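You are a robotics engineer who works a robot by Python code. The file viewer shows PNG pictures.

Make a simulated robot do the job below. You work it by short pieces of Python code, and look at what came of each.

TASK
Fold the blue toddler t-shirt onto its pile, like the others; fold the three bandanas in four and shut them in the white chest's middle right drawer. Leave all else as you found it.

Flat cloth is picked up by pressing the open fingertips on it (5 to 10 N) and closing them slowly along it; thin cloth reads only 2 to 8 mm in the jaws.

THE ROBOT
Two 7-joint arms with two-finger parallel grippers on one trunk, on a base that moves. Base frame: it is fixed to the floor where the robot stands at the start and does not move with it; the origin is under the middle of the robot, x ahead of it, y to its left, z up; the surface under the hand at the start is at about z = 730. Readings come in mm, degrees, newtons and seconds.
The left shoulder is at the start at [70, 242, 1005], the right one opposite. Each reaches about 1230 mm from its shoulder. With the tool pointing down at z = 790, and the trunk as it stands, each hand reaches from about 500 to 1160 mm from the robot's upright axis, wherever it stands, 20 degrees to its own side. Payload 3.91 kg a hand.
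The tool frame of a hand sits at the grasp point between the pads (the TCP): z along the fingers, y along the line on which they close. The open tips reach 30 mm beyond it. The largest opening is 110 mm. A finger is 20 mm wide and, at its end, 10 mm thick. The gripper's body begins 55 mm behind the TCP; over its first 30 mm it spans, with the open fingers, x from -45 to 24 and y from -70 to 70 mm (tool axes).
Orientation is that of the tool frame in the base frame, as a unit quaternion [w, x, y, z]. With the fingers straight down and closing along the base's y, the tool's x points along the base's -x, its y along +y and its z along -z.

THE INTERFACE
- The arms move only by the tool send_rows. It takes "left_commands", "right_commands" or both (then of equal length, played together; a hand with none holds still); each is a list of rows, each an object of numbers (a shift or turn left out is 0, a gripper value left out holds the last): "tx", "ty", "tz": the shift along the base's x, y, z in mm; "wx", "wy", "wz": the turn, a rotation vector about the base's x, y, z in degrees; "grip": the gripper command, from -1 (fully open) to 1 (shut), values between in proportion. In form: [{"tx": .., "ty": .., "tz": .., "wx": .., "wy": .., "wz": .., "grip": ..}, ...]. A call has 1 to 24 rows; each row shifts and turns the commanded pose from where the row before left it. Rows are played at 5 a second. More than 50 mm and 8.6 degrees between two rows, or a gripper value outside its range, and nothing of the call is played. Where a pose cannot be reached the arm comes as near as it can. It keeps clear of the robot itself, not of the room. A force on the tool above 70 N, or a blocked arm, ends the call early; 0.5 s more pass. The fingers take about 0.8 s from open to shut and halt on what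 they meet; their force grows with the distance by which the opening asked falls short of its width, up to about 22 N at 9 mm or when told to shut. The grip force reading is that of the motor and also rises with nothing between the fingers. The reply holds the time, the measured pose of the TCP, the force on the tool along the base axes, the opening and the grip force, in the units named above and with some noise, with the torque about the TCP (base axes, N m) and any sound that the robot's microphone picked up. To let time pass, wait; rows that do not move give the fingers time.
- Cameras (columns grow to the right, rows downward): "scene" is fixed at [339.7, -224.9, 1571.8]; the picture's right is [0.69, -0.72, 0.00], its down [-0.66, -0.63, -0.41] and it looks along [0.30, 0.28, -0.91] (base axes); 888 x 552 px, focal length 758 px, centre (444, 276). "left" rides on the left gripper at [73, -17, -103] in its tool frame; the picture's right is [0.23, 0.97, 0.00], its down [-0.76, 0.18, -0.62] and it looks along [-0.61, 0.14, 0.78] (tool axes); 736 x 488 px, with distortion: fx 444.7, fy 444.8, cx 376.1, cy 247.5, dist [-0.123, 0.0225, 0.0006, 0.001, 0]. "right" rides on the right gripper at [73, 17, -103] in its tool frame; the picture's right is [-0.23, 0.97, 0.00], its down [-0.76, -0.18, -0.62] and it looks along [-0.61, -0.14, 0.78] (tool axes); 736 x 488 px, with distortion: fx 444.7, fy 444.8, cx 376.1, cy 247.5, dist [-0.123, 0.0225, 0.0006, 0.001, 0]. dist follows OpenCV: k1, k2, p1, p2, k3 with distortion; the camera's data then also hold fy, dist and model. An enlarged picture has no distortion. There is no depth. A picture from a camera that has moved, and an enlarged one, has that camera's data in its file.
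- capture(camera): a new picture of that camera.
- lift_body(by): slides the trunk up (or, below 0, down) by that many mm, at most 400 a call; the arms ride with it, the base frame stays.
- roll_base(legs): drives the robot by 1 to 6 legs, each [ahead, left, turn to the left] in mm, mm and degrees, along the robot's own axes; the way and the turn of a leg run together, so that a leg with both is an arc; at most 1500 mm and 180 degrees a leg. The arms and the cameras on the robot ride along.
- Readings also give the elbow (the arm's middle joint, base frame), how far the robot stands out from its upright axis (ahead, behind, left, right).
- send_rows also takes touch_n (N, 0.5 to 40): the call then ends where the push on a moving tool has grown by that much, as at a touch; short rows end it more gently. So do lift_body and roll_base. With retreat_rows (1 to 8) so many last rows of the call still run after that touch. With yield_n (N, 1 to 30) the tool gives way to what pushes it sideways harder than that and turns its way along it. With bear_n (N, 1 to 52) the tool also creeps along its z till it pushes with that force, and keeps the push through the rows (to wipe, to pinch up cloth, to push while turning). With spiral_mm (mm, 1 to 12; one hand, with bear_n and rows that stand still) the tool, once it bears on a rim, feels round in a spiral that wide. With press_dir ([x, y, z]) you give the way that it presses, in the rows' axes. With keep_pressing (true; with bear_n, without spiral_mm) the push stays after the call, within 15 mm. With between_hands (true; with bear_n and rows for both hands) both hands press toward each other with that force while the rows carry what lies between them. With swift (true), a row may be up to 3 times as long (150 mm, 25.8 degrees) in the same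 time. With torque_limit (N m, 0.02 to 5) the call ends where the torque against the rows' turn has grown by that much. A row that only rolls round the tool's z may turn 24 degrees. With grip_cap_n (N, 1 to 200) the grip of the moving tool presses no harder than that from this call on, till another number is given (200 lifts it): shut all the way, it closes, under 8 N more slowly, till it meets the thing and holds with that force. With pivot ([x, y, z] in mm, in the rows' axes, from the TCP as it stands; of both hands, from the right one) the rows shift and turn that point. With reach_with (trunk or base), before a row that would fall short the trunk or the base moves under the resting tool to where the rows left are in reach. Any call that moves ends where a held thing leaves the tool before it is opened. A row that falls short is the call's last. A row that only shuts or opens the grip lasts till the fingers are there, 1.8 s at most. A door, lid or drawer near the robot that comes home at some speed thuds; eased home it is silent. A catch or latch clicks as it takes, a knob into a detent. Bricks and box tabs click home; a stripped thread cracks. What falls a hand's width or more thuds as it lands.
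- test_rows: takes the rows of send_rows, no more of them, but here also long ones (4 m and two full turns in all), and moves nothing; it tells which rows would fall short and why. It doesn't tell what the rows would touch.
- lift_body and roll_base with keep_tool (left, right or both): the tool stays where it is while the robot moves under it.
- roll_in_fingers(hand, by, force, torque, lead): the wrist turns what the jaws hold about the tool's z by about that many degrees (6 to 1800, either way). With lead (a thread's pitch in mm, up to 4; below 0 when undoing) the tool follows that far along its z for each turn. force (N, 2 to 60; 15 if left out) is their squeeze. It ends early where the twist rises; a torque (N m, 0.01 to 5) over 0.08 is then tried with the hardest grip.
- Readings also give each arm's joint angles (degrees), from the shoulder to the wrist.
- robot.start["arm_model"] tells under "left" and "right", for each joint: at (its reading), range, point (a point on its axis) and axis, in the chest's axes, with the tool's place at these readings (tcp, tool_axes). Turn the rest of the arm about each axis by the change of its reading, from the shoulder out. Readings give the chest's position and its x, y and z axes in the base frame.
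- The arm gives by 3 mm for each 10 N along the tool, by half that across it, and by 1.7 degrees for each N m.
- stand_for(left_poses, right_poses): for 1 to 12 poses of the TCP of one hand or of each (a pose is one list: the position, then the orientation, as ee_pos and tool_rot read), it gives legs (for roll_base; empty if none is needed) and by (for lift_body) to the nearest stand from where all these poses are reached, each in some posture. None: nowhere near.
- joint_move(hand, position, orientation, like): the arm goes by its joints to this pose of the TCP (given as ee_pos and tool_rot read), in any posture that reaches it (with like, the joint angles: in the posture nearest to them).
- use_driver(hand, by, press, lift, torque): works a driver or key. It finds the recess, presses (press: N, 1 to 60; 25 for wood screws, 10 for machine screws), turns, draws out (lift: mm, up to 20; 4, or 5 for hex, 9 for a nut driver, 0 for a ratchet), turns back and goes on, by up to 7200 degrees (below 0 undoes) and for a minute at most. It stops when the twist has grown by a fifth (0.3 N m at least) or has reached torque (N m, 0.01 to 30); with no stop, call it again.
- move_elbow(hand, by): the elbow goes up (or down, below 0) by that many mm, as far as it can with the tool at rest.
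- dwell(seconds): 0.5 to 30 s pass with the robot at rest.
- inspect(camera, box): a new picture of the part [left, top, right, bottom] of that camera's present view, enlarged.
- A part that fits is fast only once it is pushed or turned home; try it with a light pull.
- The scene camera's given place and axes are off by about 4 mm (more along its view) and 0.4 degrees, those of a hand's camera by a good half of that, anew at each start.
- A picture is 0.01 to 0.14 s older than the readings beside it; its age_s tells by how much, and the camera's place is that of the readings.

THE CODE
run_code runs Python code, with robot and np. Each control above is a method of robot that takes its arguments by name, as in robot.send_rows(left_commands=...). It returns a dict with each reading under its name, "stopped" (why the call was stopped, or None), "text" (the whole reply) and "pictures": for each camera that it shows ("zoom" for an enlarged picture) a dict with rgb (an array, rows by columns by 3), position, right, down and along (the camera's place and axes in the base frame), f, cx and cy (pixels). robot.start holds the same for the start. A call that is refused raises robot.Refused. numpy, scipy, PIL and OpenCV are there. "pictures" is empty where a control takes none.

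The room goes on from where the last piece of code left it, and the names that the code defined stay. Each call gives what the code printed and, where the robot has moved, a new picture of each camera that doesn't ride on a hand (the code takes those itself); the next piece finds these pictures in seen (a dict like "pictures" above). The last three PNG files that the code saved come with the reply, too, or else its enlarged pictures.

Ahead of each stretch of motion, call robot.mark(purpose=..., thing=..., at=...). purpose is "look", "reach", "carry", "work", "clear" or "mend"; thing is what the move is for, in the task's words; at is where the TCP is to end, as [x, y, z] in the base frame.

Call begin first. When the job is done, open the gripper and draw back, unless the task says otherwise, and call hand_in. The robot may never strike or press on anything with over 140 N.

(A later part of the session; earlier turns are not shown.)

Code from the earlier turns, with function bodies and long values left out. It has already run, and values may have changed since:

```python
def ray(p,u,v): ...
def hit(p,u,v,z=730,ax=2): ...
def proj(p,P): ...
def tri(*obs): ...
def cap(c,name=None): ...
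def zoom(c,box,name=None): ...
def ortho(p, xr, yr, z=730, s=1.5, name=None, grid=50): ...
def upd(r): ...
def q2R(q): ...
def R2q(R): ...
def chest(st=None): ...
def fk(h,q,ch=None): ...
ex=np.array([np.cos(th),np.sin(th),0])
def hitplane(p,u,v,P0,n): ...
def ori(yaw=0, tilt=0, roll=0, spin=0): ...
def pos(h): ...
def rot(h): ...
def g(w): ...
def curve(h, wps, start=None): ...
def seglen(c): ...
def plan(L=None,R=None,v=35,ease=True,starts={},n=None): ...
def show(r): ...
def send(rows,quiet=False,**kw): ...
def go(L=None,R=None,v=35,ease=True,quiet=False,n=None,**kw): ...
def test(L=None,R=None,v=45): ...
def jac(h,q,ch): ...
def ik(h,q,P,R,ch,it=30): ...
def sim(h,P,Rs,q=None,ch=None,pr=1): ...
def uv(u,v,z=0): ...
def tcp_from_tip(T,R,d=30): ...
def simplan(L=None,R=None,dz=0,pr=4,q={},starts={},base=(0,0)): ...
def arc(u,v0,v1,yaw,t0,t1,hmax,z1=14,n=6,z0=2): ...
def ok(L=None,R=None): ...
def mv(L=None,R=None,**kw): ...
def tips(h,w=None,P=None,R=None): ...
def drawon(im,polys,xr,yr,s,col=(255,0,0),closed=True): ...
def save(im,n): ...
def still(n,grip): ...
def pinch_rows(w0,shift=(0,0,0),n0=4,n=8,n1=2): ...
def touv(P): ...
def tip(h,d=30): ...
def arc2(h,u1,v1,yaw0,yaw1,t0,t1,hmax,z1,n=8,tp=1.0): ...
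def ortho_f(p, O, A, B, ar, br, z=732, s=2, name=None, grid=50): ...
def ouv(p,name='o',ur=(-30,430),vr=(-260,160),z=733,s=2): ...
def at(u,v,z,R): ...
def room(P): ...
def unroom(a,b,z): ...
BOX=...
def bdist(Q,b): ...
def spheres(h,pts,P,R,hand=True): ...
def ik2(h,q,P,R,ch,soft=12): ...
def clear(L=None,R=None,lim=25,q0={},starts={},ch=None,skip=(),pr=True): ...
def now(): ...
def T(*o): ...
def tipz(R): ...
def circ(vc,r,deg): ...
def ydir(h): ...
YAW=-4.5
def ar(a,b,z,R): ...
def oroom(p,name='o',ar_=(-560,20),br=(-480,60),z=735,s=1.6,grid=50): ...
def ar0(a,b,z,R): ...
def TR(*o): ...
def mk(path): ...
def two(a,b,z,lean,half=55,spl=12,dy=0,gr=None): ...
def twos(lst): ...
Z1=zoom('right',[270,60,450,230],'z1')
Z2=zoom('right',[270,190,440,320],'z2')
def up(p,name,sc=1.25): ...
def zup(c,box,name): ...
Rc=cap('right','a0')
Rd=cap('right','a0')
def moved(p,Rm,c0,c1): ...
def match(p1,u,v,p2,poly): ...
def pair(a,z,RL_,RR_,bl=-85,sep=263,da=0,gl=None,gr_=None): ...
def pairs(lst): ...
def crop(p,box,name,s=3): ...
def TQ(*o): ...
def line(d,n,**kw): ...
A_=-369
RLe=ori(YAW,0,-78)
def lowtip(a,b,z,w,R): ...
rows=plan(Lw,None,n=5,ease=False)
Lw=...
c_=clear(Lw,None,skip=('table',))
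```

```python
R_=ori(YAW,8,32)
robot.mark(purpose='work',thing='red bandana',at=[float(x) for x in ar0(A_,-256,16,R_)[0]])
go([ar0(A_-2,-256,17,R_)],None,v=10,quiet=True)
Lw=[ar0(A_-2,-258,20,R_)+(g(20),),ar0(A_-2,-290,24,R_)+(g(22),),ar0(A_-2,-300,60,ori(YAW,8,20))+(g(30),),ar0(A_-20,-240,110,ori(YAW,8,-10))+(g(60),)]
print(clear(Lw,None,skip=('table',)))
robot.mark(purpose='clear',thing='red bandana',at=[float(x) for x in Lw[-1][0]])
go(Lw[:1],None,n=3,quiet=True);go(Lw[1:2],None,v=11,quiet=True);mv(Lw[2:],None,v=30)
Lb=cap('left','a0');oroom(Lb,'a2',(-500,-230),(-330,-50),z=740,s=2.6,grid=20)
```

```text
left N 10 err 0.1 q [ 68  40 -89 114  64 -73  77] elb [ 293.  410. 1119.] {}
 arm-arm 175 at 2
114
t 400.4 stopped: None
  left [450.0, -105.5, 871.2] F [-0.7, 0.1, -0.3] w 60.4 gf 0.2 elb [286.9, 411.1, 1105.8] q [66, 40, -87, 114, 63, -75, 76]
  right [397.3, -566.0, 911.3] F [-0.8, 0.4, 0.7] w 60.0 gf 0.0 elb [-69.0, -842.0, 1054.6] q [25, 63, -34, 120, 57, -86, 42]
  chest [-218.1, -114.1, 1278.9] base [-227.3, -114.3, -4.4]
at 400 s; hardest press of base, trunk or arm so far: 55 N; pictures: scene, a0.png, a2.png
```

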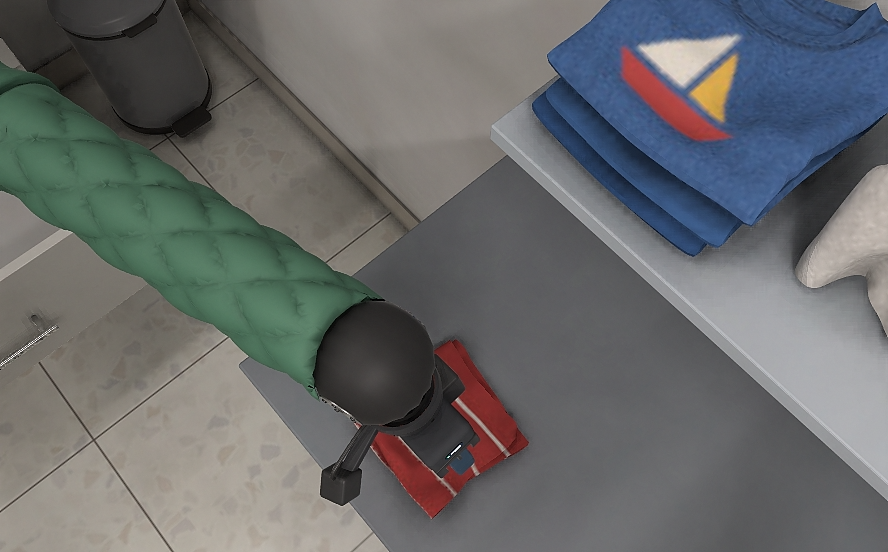

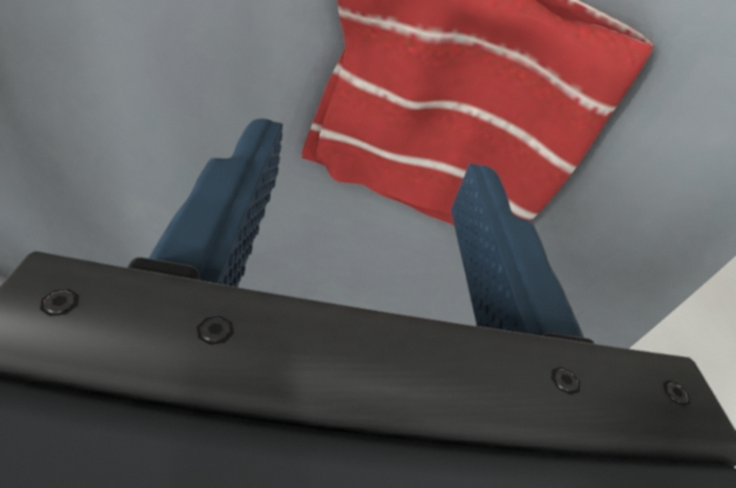

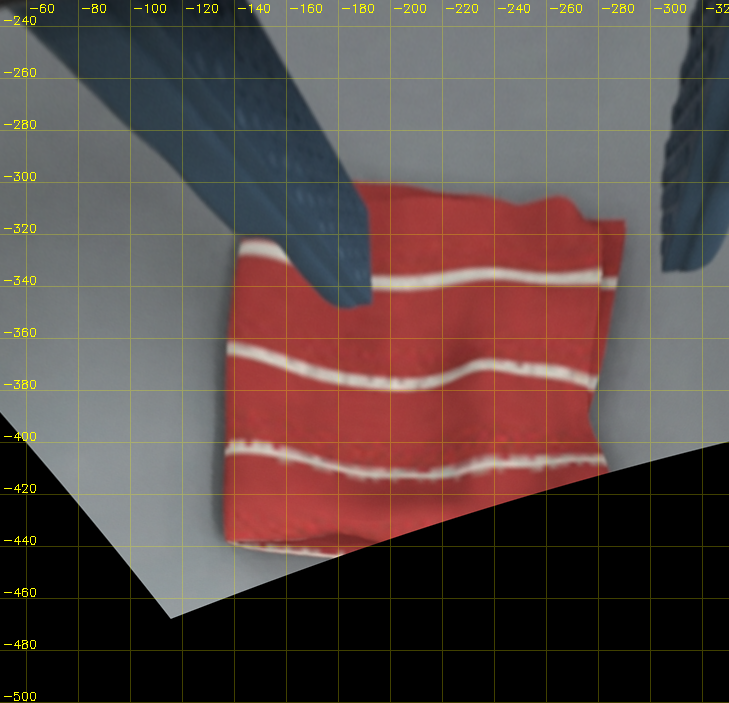

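```python
S=robot.capture(camera='scene')['pictures']['scene'];Zs=zoom('scene',[0,50,190,290],'a0')
del BOX['drawer']
BOX['dfront']=([-1042,388,340],[-456,410,588]);BOX['dhandle']=([-835,345,452],[-665,390,470])
BOX['dside']=([-490,410,340],[-470,715,560]);BOX['dside2']=([-1030,410,340],[-1008,715,560]);BOX['thandle']=([-835,670,678],[-665,715,695])
RLf=ori(YAW-90,0,0)
W1=[ar0(-375,-212,25,RLf),ar0(-455,-212,5,RLf),ar0(-520,-212,40,ori(YAW-90,0,35)),ar0(-500,-212,0,ori(YAW-90,0,72))]
print(clear(W1,None,skip=('table',)));q1=clear.q['left']
def at3(a,b,z,R): return (tcp_from_tip(unroom(a,b,z),R),R)
W2=[at3(-520,-150,900,ori(YAW-90,0,25)),at3(-560,300,830,ori(YAW-90,0,10)),at3(-560,550,720,ori(YAW-90,0,10)),at3(-550,550,520,ori(YAW-90,0,20)),at3(-640,550,385,ori(YAW-90,0,50))]
print(clear(W2,None,starts={'left':W1[-1]},q0={'left':q1},skip=('table',)))
```

```text
left N 31 err 0.0 q [  59   34 -123  121  -29  -97   26] elb [ 269.  371. 1021.] {}
 arm-arm 325 at 28
96
left N 41 err 116.1 q [ -19   28   26   52   96  -37 -171] elb [-229.  372.  806.] {'dfront': (-61, 'fore2', 41), 'dside': (56, 'body', 36), 'dside2': (-3, 'fore2', 41), 'thandle': (52, 'cam', 34)}
 arm-arm 325 at 2
-61
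at 400 s; hardest press of base, trunk or arm so far: 55 N; pictures: a0.png
```

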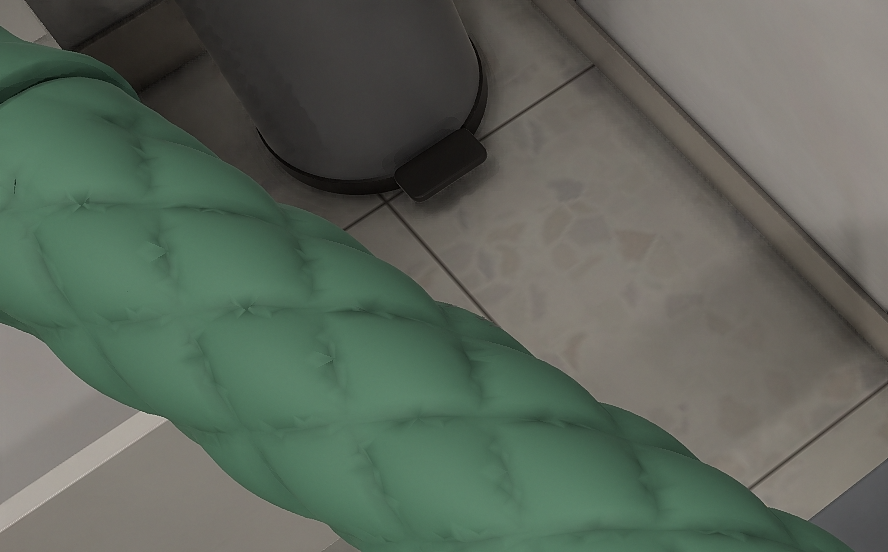

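```python
for nm,W2 in dict(
 A=[at3(-520,-150,900,ori(YAW-70,0,25)),at3(-560,300,830,ori(YAW+20,0,0)),at3(-560,560,720,ori(YAW+80,0,-5)),at3(-560,560,520,ori(YAW+90,0,-15)),at3(-640,560,385,ori(YAW+90,0,-45))],
 A2=[at3(-520,-150,900,ori(YAW-70,0,25)),at3(-560,300,830,ori(YAW+20,0,0)),at3(-700,560,720,ori(YAW+80,0,-5)),at3(-700,560,520,ori(YAW+90,0,-15)),at3(-790,560,385,ori(YAW+90,0,-40))],
 B=[at3(-520,-150,900,ori(YAW-70,0,25)),at3(-560,300,830,ori(YAW-10,0,0)),at3(-580,590,720,ori(YAW,0,5)),at3(-580,620,510,ori(YAW,0,15)),at3(-580,550,385,ori(YAW,0,22))],
 B3=[at3(-520,-150,900,ori(YAW-70,0,25)),at3(-660,300,830,ori(YAW-10,0,0)),at3(-880,590,720,ori(YAW,0,5)),at3(-880,620,510,ori(YAW,0,15)),at3(-880,550,385,ori(YAW,0,22))]).items():
    print(nm,clear(W2,None,starts={'left':W1[-1]},q0={'left':q1},skip=('table',)))
```

```text
left N 46 err 0.1 q [-15  48 -12  50 151 -23 -15] elb [-172.  526.  916.] {'dfront': (54, 'fore2', 46), 'dside': (56, 'body', 41), 'thandle': (57, 'fore2', 42)}
 arm-arm 325 at 15
A 54
left N 46 err 0.1 q [-32  48  -2  58 151 -23 -16] elb [-272.  536.  952.] {'dfront': (55, 'cam', 45), 'dside2': (4, 'fore2', 46), 'thandle': (57, 'fore2', 42)}
 arm-arm 325 at 15
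A2 4
left N 42 err 0.1 q [  39   59 -104   56   60  -32   31] elb [  78.  556. 1033.] {'chest': (49, 'body', 36), 'dfront': (4, 'fore2', 42), 'dside': (43, 'body', 40)}
 arm-arm 325 at 17
B 4
left N 45 err 0.1 q [  29   71 -118   76   14  -25   83] elb [ -17.  620. 1093.] {'chest': (49, 'body', 39), 'dfront': (3, 'fore2', 45), 'dhandle': (54, 'body', 45), 'dside2': (33, 'cam', 43), 'thandle': (21, 'body', 38)}
 arm-arm 325 at 16
B3 3
at 400 s; hardest press of base, trunk or arm so far: 55 N; pictures: none, as the robot has not moved
```

```python
RLf=ori(YAW-90,0,0)
Lw=[ar0(-380,-215,60,ori(YAW-60,4,-3))+(g(56),),ar0(-372,-210,14,RLf)+(g(56),)]
robot.mark(purpose='work',thing='red bandana',at=[float(x) for x in Lw[-1][0]-ex*75])
mv(Lw,None,v=30,quiet=True)
rows=[dict(tz=-2,grip=g(56))]*4+still(2,g(56))+line(-ex*7,1,grip=g(56))+line(-ex*61,4,grip=g(56))+line(-ex*7,1,grip=g(56))
r=send({'left_commands':rows},bear_n=2.5,press_dir=[0,0,-1])
print(room(tip('left')))
```

```text
t 407.5 stopped: None
  left [397.9, -75.6, 762.5] F [1.2, 0.3, 3.0] w 56.2 gf 0.3 elb [302.0, 396.7, 1114.6] q [69, 37, -102, 111, 64, -73, -11]
  right [397.3, -565.9, 911.3] F [-1.0, 0.1, 0.4] w 60.0 gf 0.0 elb [-69.0, -842.0, 1054.6] q [25, 63, -34, 120, 57, -86, 42]
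  chest [-217.5, -113.2, 1280.6] base [-227.3, -114.3, -4.4]
[[-447.  -209.5  732.5]]
at 407 s; hardest press of base, trunk or arm so far: 55 N; pictures: scene
```

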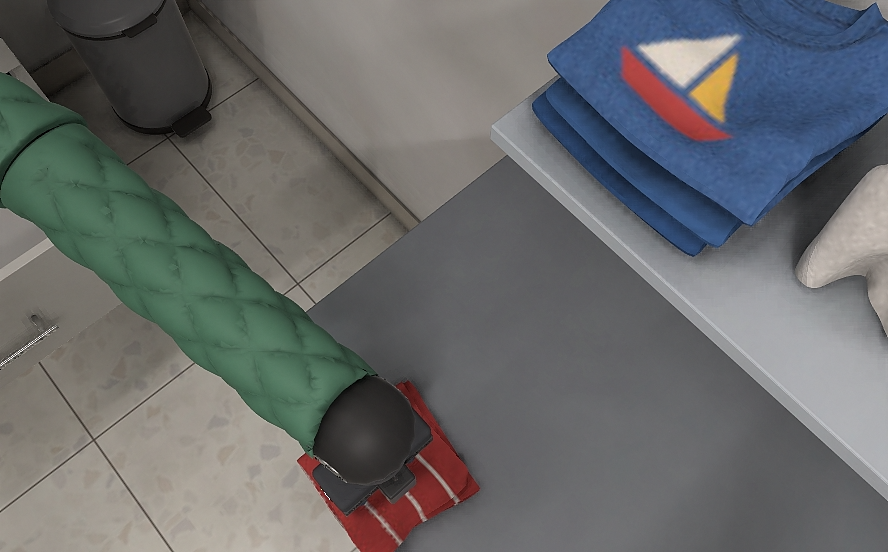

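```python
RLg=ori(YAW-90,0,70)
Lw=[ar0(-450,-210,30,ori(YAW-90,0,4))+(g(60),),ar0(-500,-208,62,ori(YAW-90,0,30))+(g(66),),ar0(-548,-205,28,ori(YAW-90,0,58))+(g(70),),ar0(-545,-205,4,RLg)+(g(70),)]
c_=clear(Lw,None,skip=('table',));print(c_)
robot.mark(purpose='reach',thing='red bandana',at=[float(x) for x in Lw[-1][0]])
mv(Lw,None,v=32)
Lb=cap('left','a0');S=robot.capture(camera='scene')['pictures']['scene'];oroom(S,'a2',(-560,-330),(-330,-80),z=738,s=2.6,grid=20)
```

```text
left N 13 err 0.0 q [  57   35 -124  125  -31 -100   25] elb [ 255.  382. 1010.] {}
 arm-arm 325 at 8
186
t 410.9 stopped: None
  left [269.6, -61.0, 744.0] F [0.1, 1.3, 0.0] w 75.5 gf 0.0 elb [230.1, 395.9, 993.1] q [53, 37, -119, 125, -33, -98, 22]
  right [397.5, -566.2, 911.0] F [0.7, -0.9, 0.0] w 60.0 gf 0.1 elb [-66.9, -842.0, 1054.9] q [25, 63, -34, 120, 57, -86, 42]
  chest [-219.1, -114.1, 1279.4] base [-227.3, -114.3, -4.4]
at 411 s; hardest press of base, trunk or arm so far: 55 N; pictures: scene, a0.png, a2.png
```

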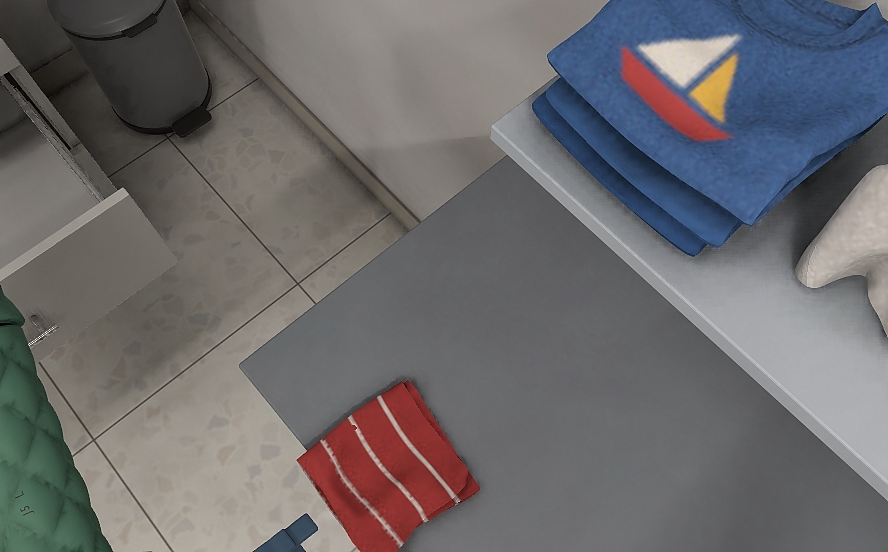

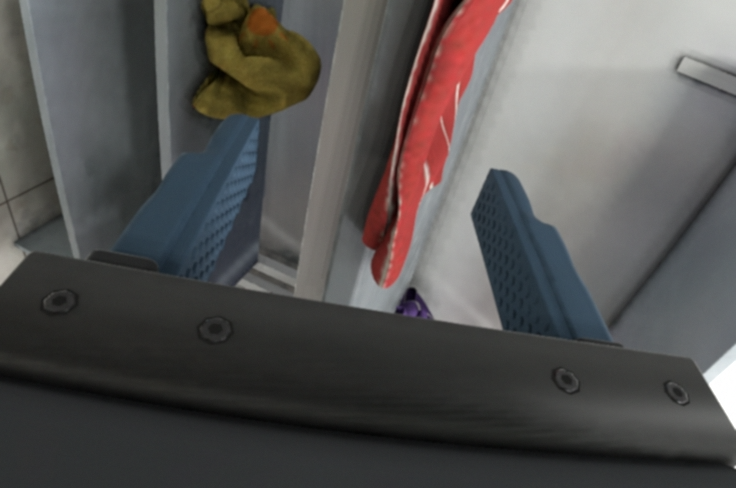

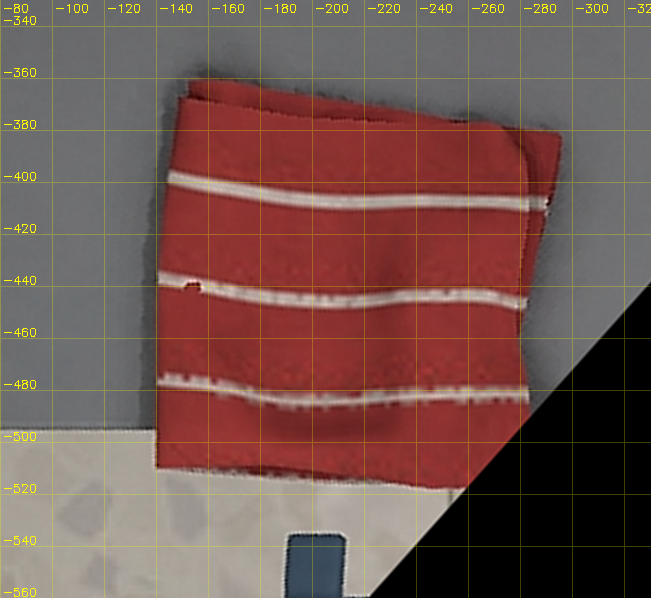

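```python
B_=-205
Lw=[lowtip(-525,B_,-20,66,RLg),lowtip(-501,B_,-12,56,RLg),lowtip(-500,B_,3,44,RLg),lowtip(-497,B_,12,32,RLg),lowtip(-492,B_,15,20,RLg),lowtip(-492,B_,15,0,RLg)]
robot.mark(purpose='reach',thing='red bandana',at=[float(x) for x in Lw[-1][0]])
rows=plan(Lw,None,n=11,ease=False);rows['left_commands']+=[dict(tz=.05,grip=1.0)]*2
send(rows)
Lb=cap('left','a0');Zs=zoom('scene',[280,370,490,552],'a1')
```

```text
t 413.6 stopped: None
  left [326.4, -65.3, 755.6] F [-0.6, -0.1, -0.2] w 2.3 gf 21.9 elb [245.1, 400.7, 1016.2] q [56, 38, -117, 123, -29, -94, 22]
  right [397.3, -565.9, 911.2] F [0.8, -1.2, 0.1] w 60.0 gf 0.0 elb [-68.2, -839.7, 1054.8] q [25, 63, -34, 120, 57, -86, 42]
  chest [-218.9, -113.9, 1279.8] base [-227.3, -114.3, -4.4]
at 414 s; hardest press of base, trunk or arm so far: 55 N; pictures: scene, a0.png, a1.png
```

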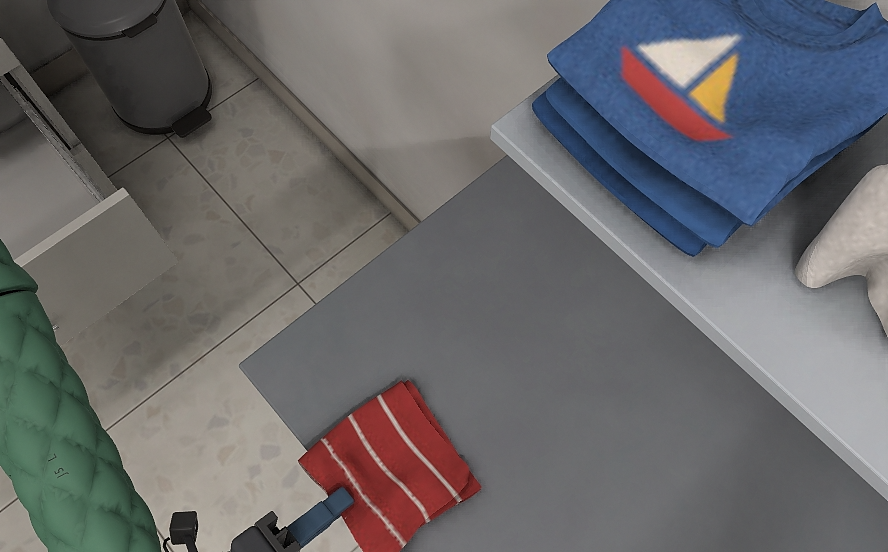

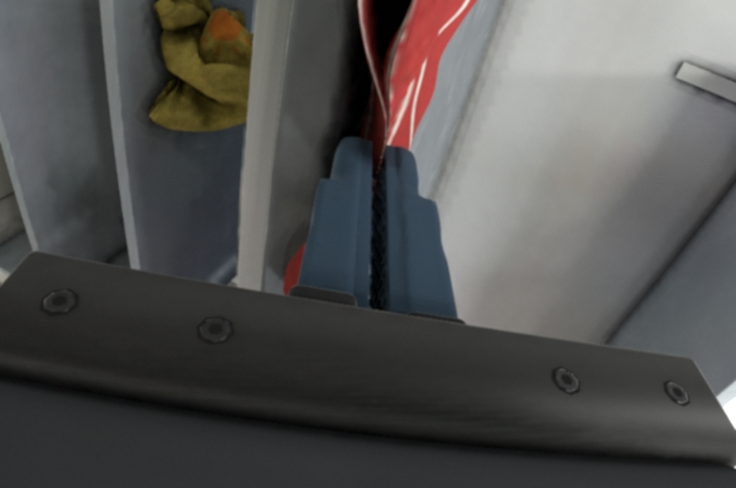

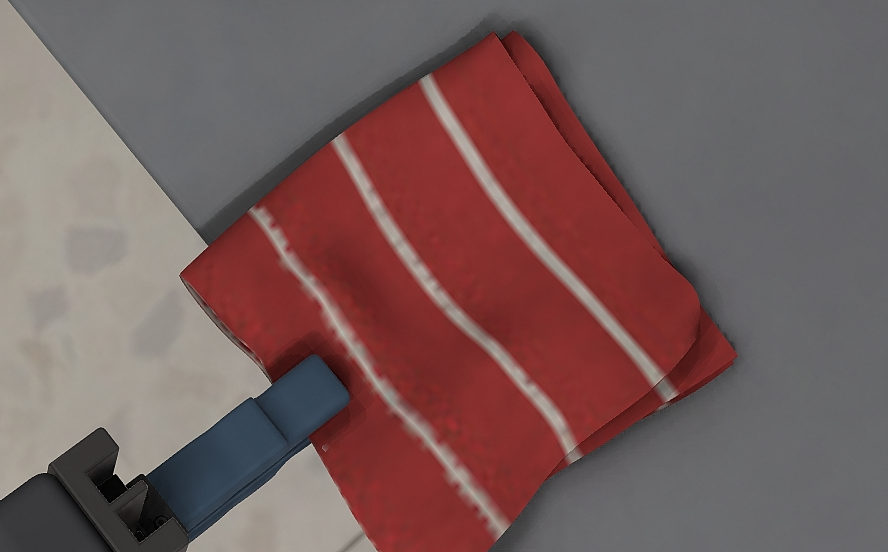

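```python
Lw=[at3(-470,B_,800,ori(YAW-90,0,48)),at3(-470,-170,885,ori(YAW-80,0,18)),at3(-540,200,860,ori(YAW-5,0,0)),at3(-610,520,760,ori(YAW+72,0,-3)),at3(-610,560,660,ori(YAW+90,0,-6))]
c_=clear(Lw,None,skip=('table',));print(c_)
robot.mark(purpose='carry',thing='red bandana',at=[float(x) for x in Lw[-1][0]])
if c_>20:
    mv(Lw,None,v=38)
    Ld=cap('left','a0');Sd=zoom('scene',[0,50,190,290],'a1')
```

```text
left N 39 err 0.1 q [  54   89 -101   86   95  -37   84] elb [ -72.  662. 1250.] {}
 arm-arm 325 at 11
83
t 422.7 stopped: None
  left [294.5, 700.6, 690.8] F [-0.7, -0.2, -0.2] w 2.3 gf 22.0 elb [-69.5, 660.6, 1249.1] q [51, 89, -98, 86, 94, -37, 84]
  right [398.2, -564.7, 912.2] F [-0.1, -0.2, 0.9] w 60.0 gf 0.1 elb [-67.7, -839.5, 1054.6] q [25, 63, -34, 120, 57, -86, 41]
  chest [-219.2, -110.2, 1279.6] base [-227.3, -114.3, -4.4]
at 424 s; hardest press of base, trunk or arm so far: 55 N; pictures: scene, a0.png, a1.png
```

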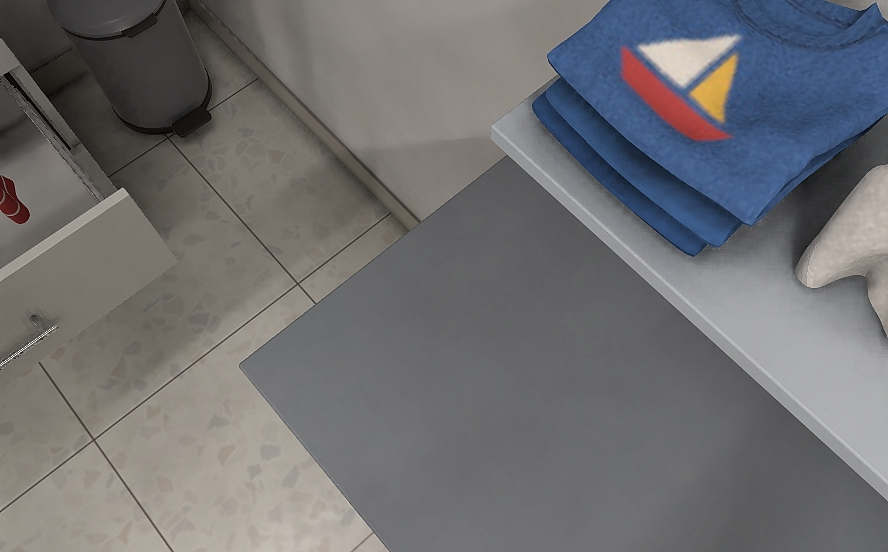

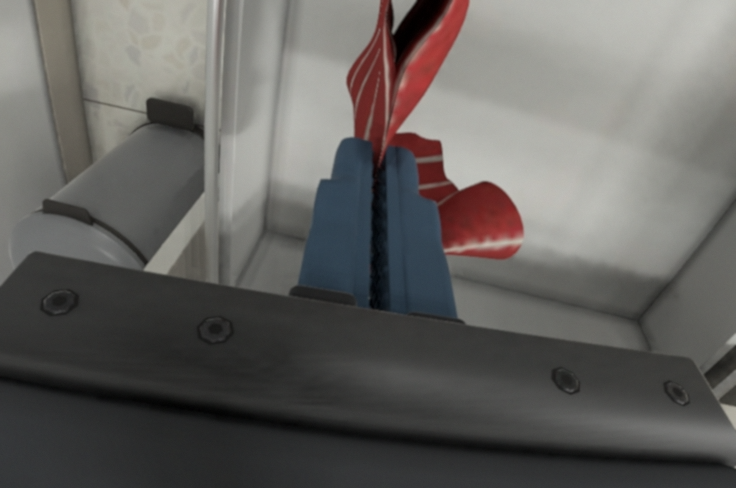

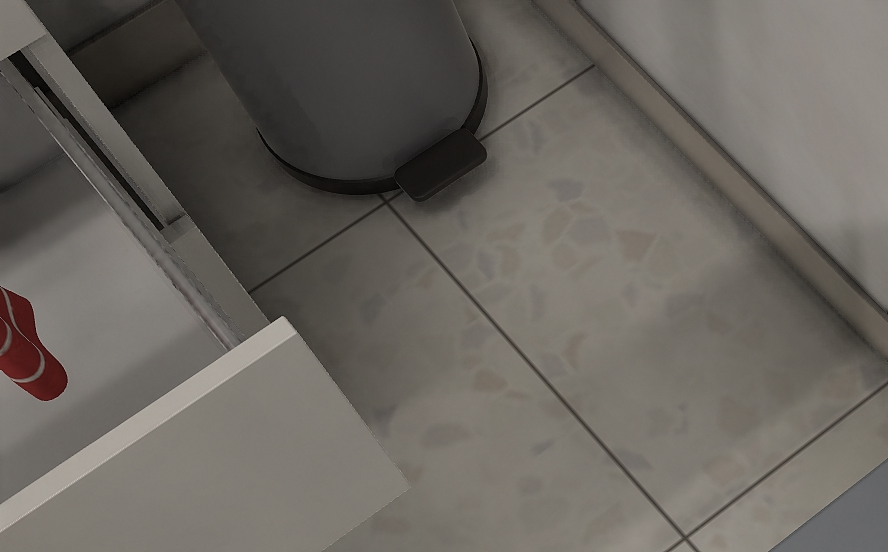

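```python
for z in(340,355,370,385,400):
    A1=room(hit(Ld,266,232,z))[0];A2=room(hit(Ld,640,319,z))[0];A3=room(hit(Ld,288,20,z))[0];A4=room(hit(Sd,10,186,z))[0]
    print(z,A1.round(),A2.round(),((A1[0]+A2[0])/2).round(),A3.round(),A4.round())
for z in(480,500,520,540): print(z,room(hit(Ld,221,60,z))[0].round(),room(hit(Ld,219,270,z))[0].round(),room(hit(Sd,100,192,z))[0].round(),room(hit(Sd,225,348,z))[0].round())
Za=zoom('left',[320,0,560,290],'a0')
```

```text
340 [-495.  851.  340.] [-1029.   845.   340.] -762.0 [-494.  588.  340.] [-557.  851.  340.]
355 [-499.  839.  355.] [-1015.   833.   355.] -757.0 [-497.  585.  355.] [-556.  836.  355.]
370 [-502.  827.  370.] [-1001.   821.   370.] -752.0 [-501.  581.  370.] [-555.  821.  370.]
385 [-506.  815.  385.] [-987.  809.  385.] -747.0 [-505.  578.  385.] [-554.  806.  385.]
400 [-510.  803.  400.] [-973.  798.  400.] -742.0 [-508.  574.  400.] [-553.  791.  400.]
480 [-482.  594.  480.] [-485.  800.  480.] [-502.  663.  480.] [-503.  484.  480.]
500 [-490.  588.  500.] [-493.  780.  500.] [-502.  644.  500.] [-503.  468.  500.]
520 [-498.  581.  520.] [-500.  760.  520.] [-501.  625.  520.] [-502.  453.  520.]
540 [-506.  574.  540.] [-508.  740.  540.] [-501.  607.  540.] [-502.  437.  540.]
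at 425 s; hardest press of base, trunk or arm so far: 55 N; pictures: a0.png
```

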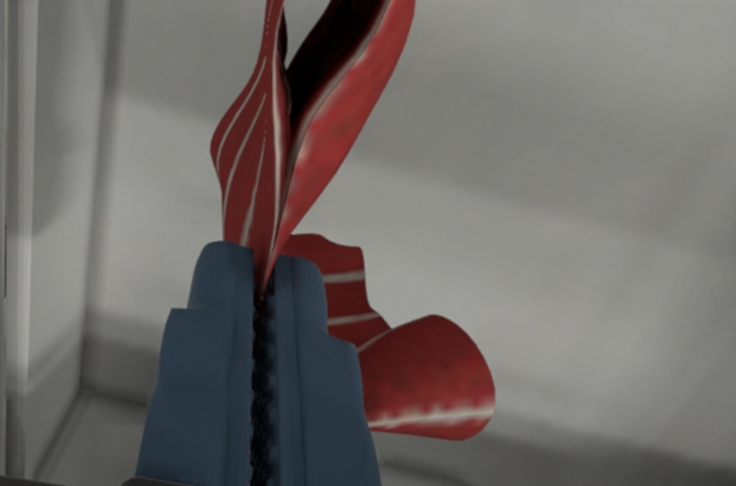

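```python
BOX['dside']=([-502,410,340],[-470,715,530]);BOX['dside2']=([-1030,410,340],[-1000,715,530]);BOX['dfloor']=([-1000,410,340],[-502,820,372])
Lw=[at3(-560,560,570,ori(YAW+90,0,-12)),at3(-550,560,508,ori(YAW+90,0,-18)),at3(-600,560,452,ori(YAW+90,0,-32)),at3(-655,560,404,ori(YAW+90,0,-46))]
c_=clear(Lw,None,skip=('table',));print(c_)
robot.mark(purpose='carry',thing='red bandana',at=[float(x) for x in Lw[-1][0]])
if c_>12:
    mv(Lw,None,v=26)
    Ld=cap('left','a0');Sd=zoom('scene',[0,120,150,290],'a1')
```

```text
left N 11 err 0.1 q [-20  49  -8  55 152 -22 -16] elb [-200.  538.  929.] {'dfront': (55, 'cam', 11), 'thandle': (56, 'fore2', 7), 'dfloor': (43, 'body', 11)}
 arm-arm 325 at 0
43
t 428.7 stopped: None
  left [228.1, 713.0, 423.1] F [-0.1, 1.5, -1.3] w 2.3 gf 21.9 elb [-199.5, 522.3, 915.2] q [-19, 47, -5, 52, 146, -24, -13]
  right [398.3, -564.5, 912.2] F [-0.2, -0.6, 0.7] w 60.0 gf 0.1 elb [-66.4, -840.1, 1053.0] q [25, 63, -34, 120, 57, -86, 41]
  chest [-220.7, -110.4, 1280.5] base [-227.4, -114.3, -4.3]
at 429 s; hardest press of base, trunk or arm so far: 55 N; pictures: scene, a0.png, a1.png
```

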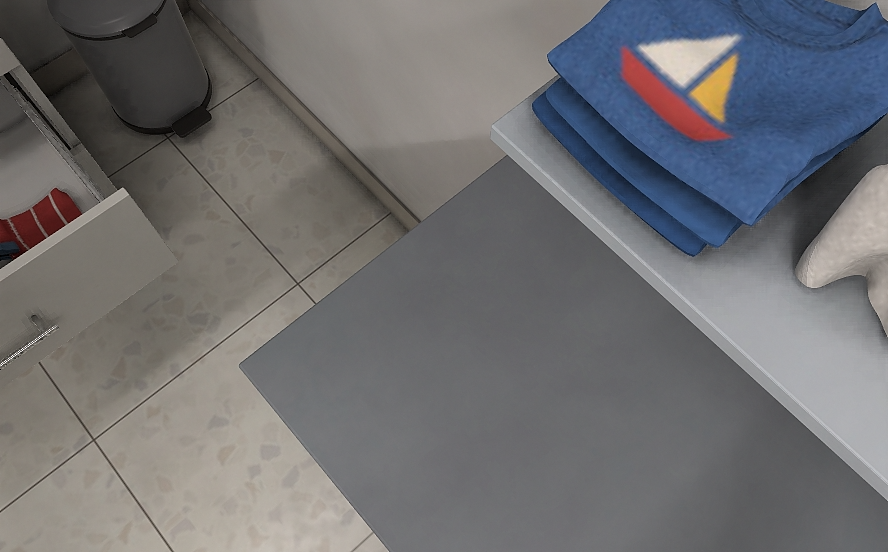

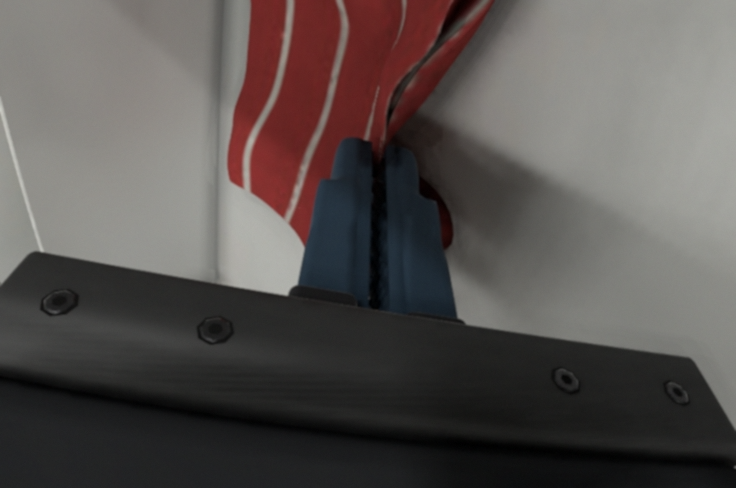

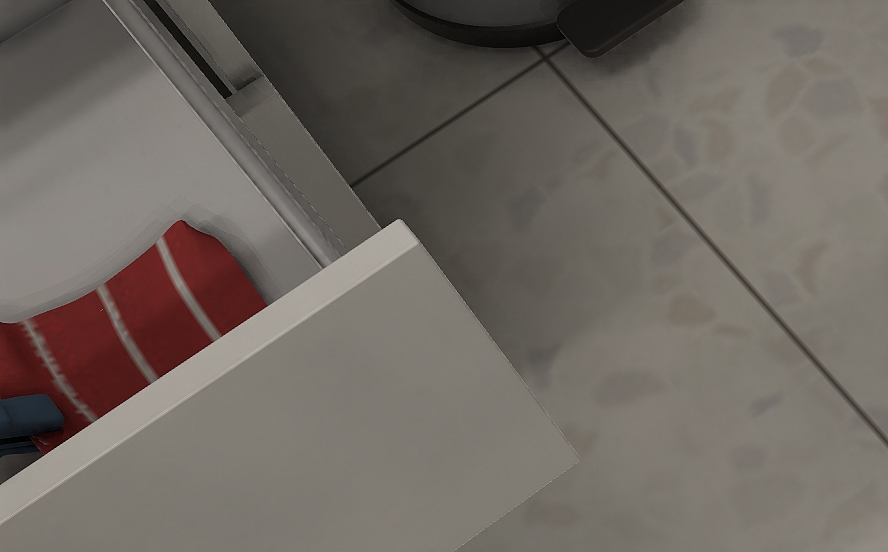

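```python
X,e=TQ((Ld,229,180),(Sd,181,221));print(X,e,room(tip('left')))
Zb=zoom('left',[380,150,480,270],'a1')
```

```text
[-545.9  629.7  391.4] [2.3 2.3] [[-656.6  563.5  402.3]]
at 429 s; hardest press of base, trunk or arm so far: 55 N; pictures: a1.png
```

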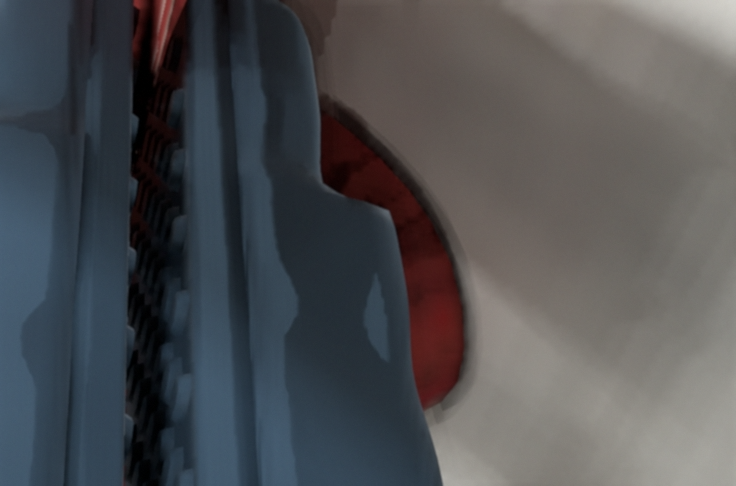

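```python
R_=ori(YAW+90,0,-46)
Lw=[at3(-660,562,400,R_)+(g(18),),at3(-698,562,404,R_)+(g(22),),at3(-700,555,450,ori(YAW+88,0,-32))+(g(36),),at3(-640,520,600,ori(YAW+75,0,-8))+(g(60),)]
print(clear(Lw,None))
robot.mark(purpose='clear',thing='red bandana',at=[float(x) for x in Lw[-1][0]])
go(Lw[:1],None,n=3,quiet=True);r=go(Lw[1:2],None,v=12);mv(Lw[2:],None,v=35)
Ld=cap('left','a0');Sd=zoom('scene',[0,120,150,290],'a1');oroom(Ld,'a2',(-760,-480),(430,720),z=388,s=2.4,grid=20)
```

```text
left N 10 err 0.2 q [ 22  87 -75  87  93 -29  71] elb [ -71.  663. 1224.] {'dfront': (50, 'cam', 5), 'dfloor': (39, 'body', 1)}
 arm-arm 325 at 10
39
t 432.5 stopped: None
  left [187.8, 714.6, 424.1] F [-0.4, 0.3, 0.0] w 22.0 gf 0.1 elb [-235.3, 511.2, 912.3] q [-24, 44, 3, 55, 139, -26, -11]
  right [398.2, -564.9, 912.1] F [-0.4, -0.8, -0.1] w 60.0 gf 0.2 elb [-70.6, -840.2, 1054.9] q [26, 63, -34, 119, 57, -86, 41]
  chest [-221.1, -110.5, 1280.4] base [-227.3, -114.3, -4.4]
t 434.8 stopped: None
  left [256.5, 669.5, 631.8] F [-0.7, -0.3, 0.7] w 60.5 gf 0.1 elb [-82.0, 659.2, 1223.8] q [-2, 87, -50, 87, 92, -30, 71]
  right [398.3, -564.4, 912.1] F [-0.2, 0.1, 0.0] w 60.0 gf 0.2 elb [-68.6, -839.8, 1055.5] q [25, 63, -34, 120, 57, -86, 42]
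  chest [-220.0, -109.9, 1282.5] base [-227.3, -114.3, -4.3]
at 435 s; hardest press of base, trunk or arm so far: 55 N; pictures: scene, a0.png, a1.png, a2.png
```

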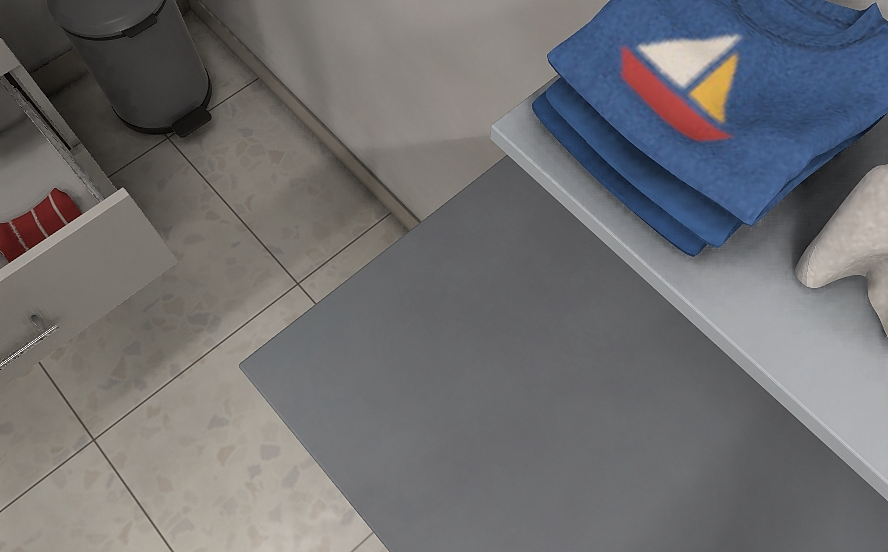

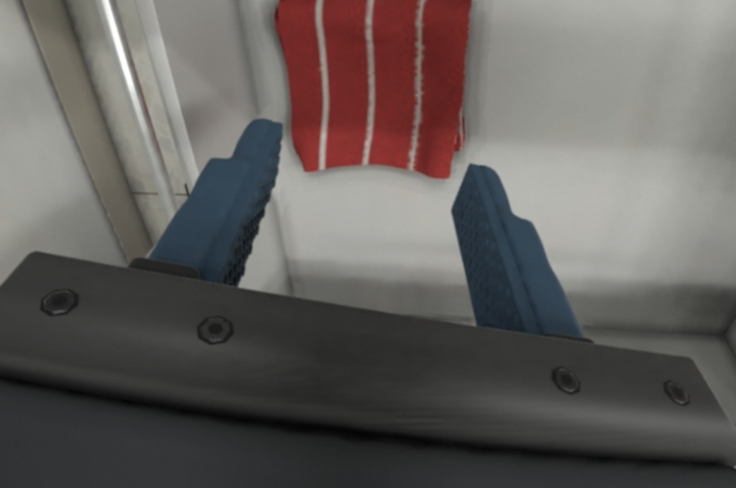

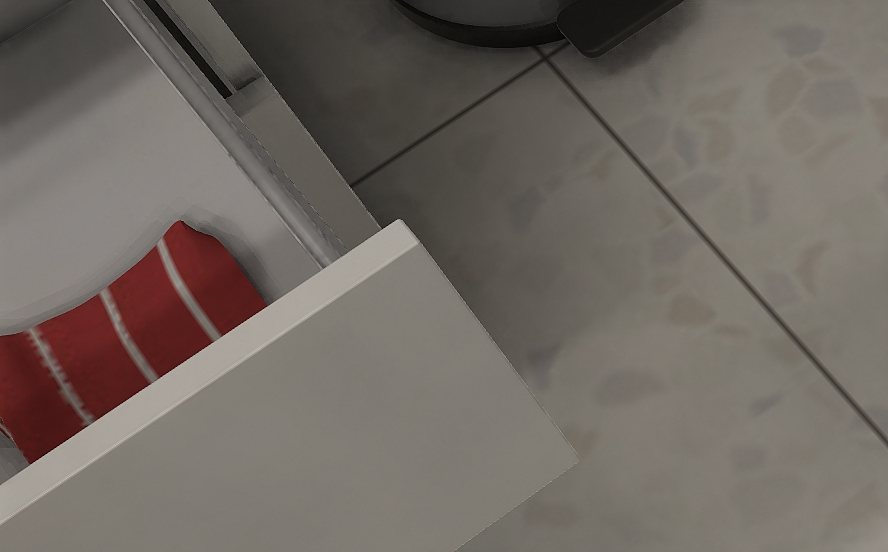

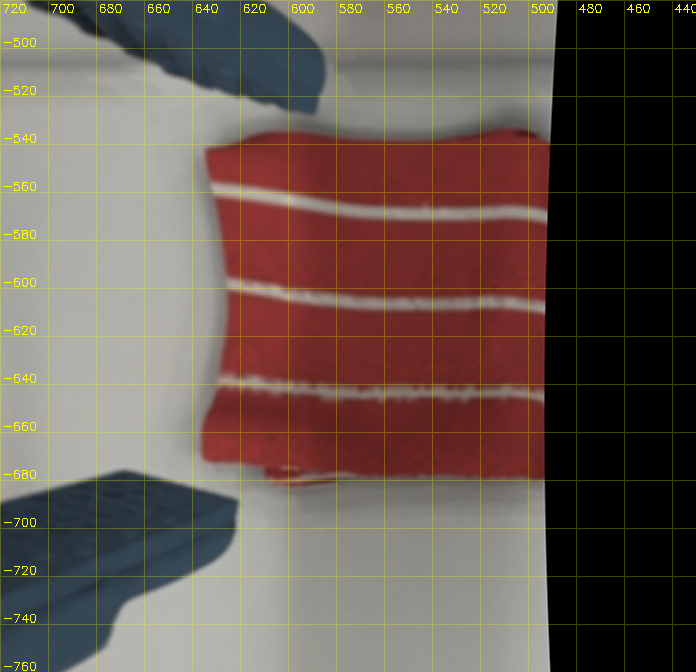

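```python
Za=zoom('left',[400,80,510,200],'a0');Zb=zoom('left',[260,0,500,200],'a1')
```

```text
at 435 s; hardest press of base, trunk or arm so far: 55 N; pictures: a0.png, a1.png
```

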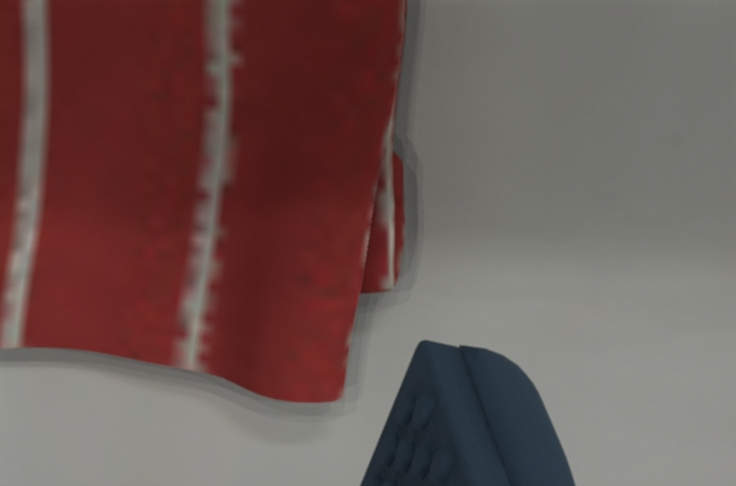

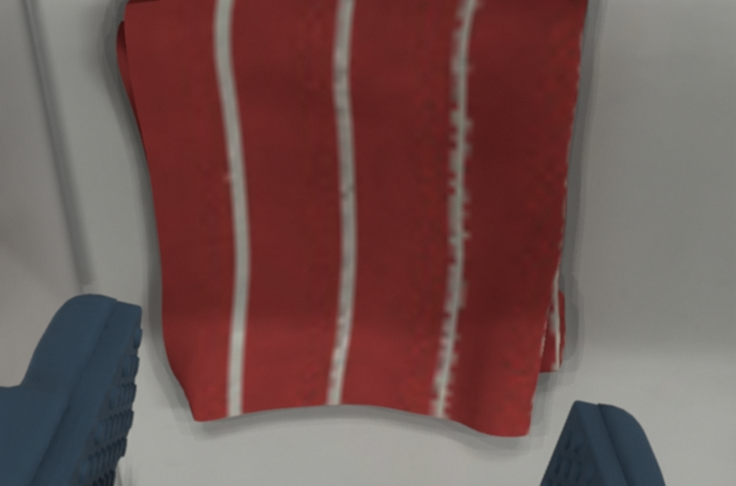

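```python
Rk=cap('right','a0');Zk=zoom('right',[280,105,490,315],'a0');Zk2=zoom('right',[360,105,470,200],'a1');crop(Rc,(80,80,380,360),'a2')
```

```text
at 435 s; hardest press of base, trunk or arm so far: 55 N; pictures: a0.png, a1.png, a2.png
```

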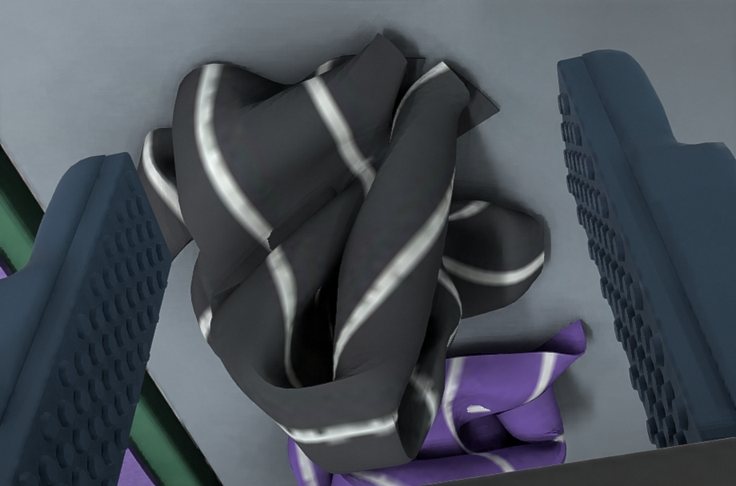

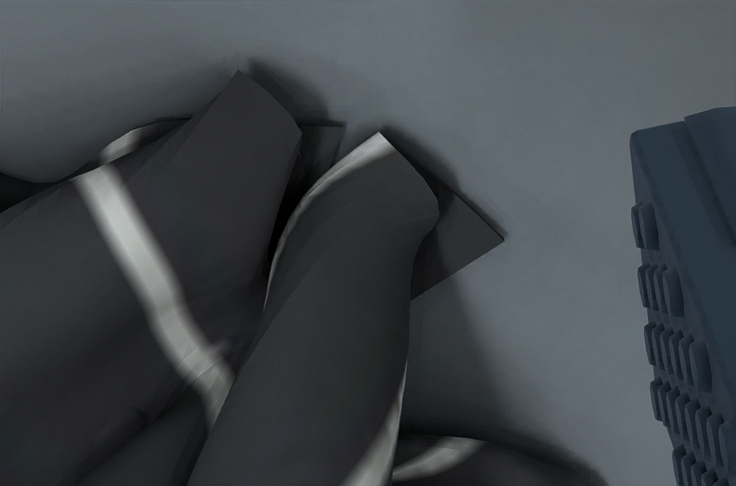

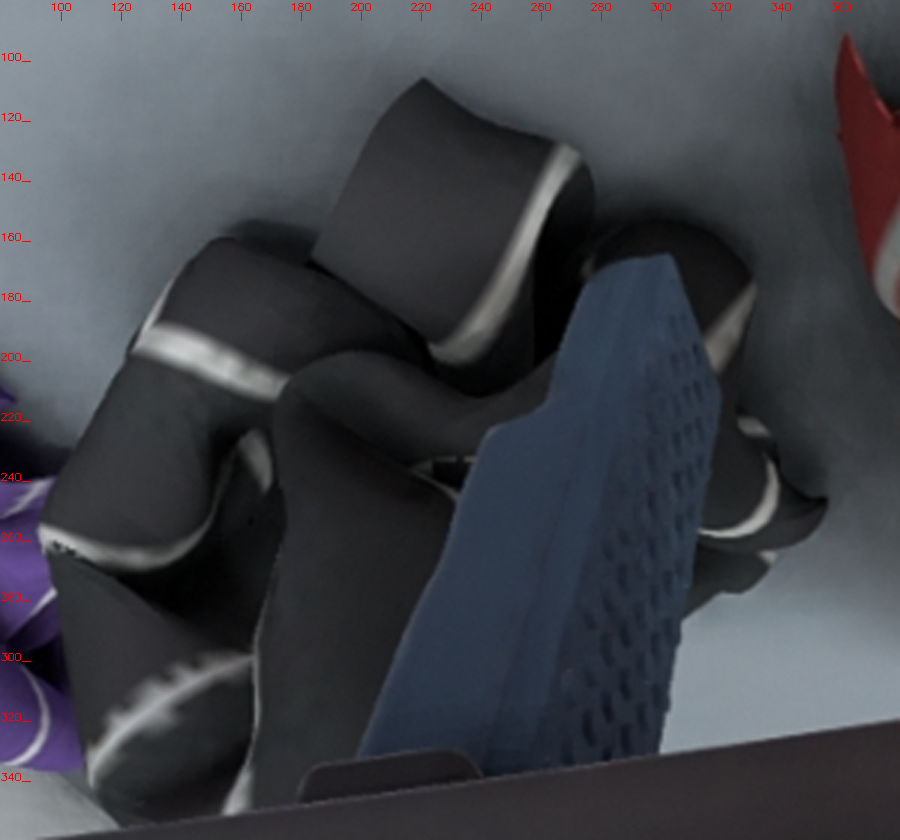

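```python
print('K1',TR((Zk2,240,70),(Z1,490,81),(Rc,355,246)))
print('K1b',TR((Zk2,300,130),(Z1,507,108)))
print('K2',TR((Zk2,345,123),(Z1,513,121)))
print('K3',TR((Zk2,505,240),(Z1,549,203)))
print('K4',TR((Zk2,380,132),(Z1,530,134),(Rc,338,266)))
print('K5',TR((Rc,220,106),(Z1,215,218),(Rd,221,68)))
print('K5 stripe',TR((Rc,268,130),(Z1,245,95),(Rd,268,95)))
print('K5 edge',TR((Rc,184,166),(Rd,183,118)))
print('stripe1 edge',TR((Zk,310,80),(Z1,433,92)))
print('stripe2 edge',TR((Zk,212,65),(Z1,335,47)))
print('top',TR((Zk,293,432),(Z1,322,375)))
print('purple tip',TR((Zk,581,319),(Z2,590,117)))
save(Rd['rgb'],'a0')
```

```text
K1 (array([-317.1, -695.3,    3.6]), [0.8, 0.2, 0.9])
K1b (array([-312.1, -688.7,   11.5]), [0.1, 0.1])
K2 (array([-302.6, -682.8,   -0.5]), [0.4, 0.4])
K3 (array([-274.8, -661.9,   -0. ]), [0.1, 0.1])
K4 (array([-301.1, -677.3,    3.5]), [1.3, 0.4, 1.2])
K5 (array([-244.9, -781.9,  -31.1]), [6.4, 15.7, 9.9])
K5 stripe (array([-292.7, -777.7,   -1.7]), [0.9, 0.7, 0.4])
K5 edge (array([-297.1, -808.7,   67.8]), [0.8, 0.8])
stripe1 edge (array([-316.5, -716.7,   18.1]), [1.2, 1.2])
stripe2 edge (array([-316. , -749.3,   -1.9]), [0.1, 0.1])
top (array([-253.3, -741.3,   98.8]), [0.6, 0.6])
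purple tip (array([-150.6, -639.1,   -0.8]), [0.1, 0.1])
at 435 s; hardest press of base, trunk or arm so far: 55 N; pictures: a0.png
```

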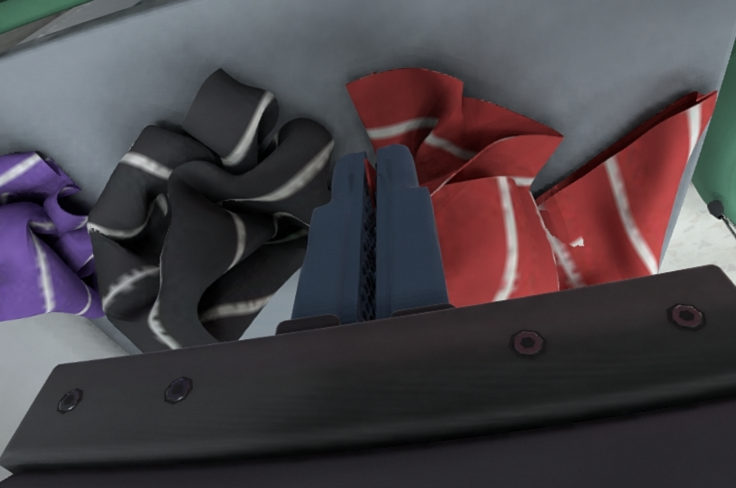

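```python
for q in((185,140),(181,160),(215,218)): print('K5',q,TR((Rc,220,106),(Z1,*q),(Rd,221,68)))
print('K5 edge',TR((Rc,184,166),(Z1,215,218),(Rd,183,118)),TR((Rc,184,166),(Z1,250,200),(Rd,183,118)))
print('K5 stripe top',TR((Rc,226,197),(Z1,270,195),(Rd,226,164)))
print('ramp',TR((Zk,368,185),(Z1,425,212)),TR((Zk,272,243),(Z1,328,225)))
print(match(Zk,395,110,Z1,[(507,108),(490,145),(462,185),(440,205)]),match(Zk,380,160,Z1,[(507,108),(490,145),(462,185),(440,205)]))
crop(Rd,(150,50,320,200),'a0',5);save(Z1['rgb'],'a1')
```

```text
K5 (185, 140) (array([-275.2, -796.3,    0.9]), [0.8, 0.9, 1.6])
K5 (181, 160) (array([-271.8, -795.9,   -0.1]), [1.8, 5.5, 3.9])
K5 (215, 218) (array([-244.9, -781.9,  -31.1]), [6.4, 15.7, 9.9])
K5 edge (array([-258.6, -783. ,   23.9]), [3.2, 0.8, 3.7]) (array([-253.4, -775.6,   12.6]), [6.3, 8.6, 5.5])
K5 stripe top (array([-275.7, -764.3,   32. ]), [0.7, 0.2, 0.9])
ramp (array([-272.9, -709.3,   20.2]), [0.2, 0.2]) (array([-269.2, -743.3,   34.3]), [0.1, 0.1])
(array([-309.8, -694.2,   30.1]), 0.0, array([494., 136.])) (array([-308.3, -700.4,   48.3]), 0.0, array([478., 162.]))
at 435 s; hardest press of base, trunk or arm so far: 55 N; pictures: a0.png, a1.png
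```

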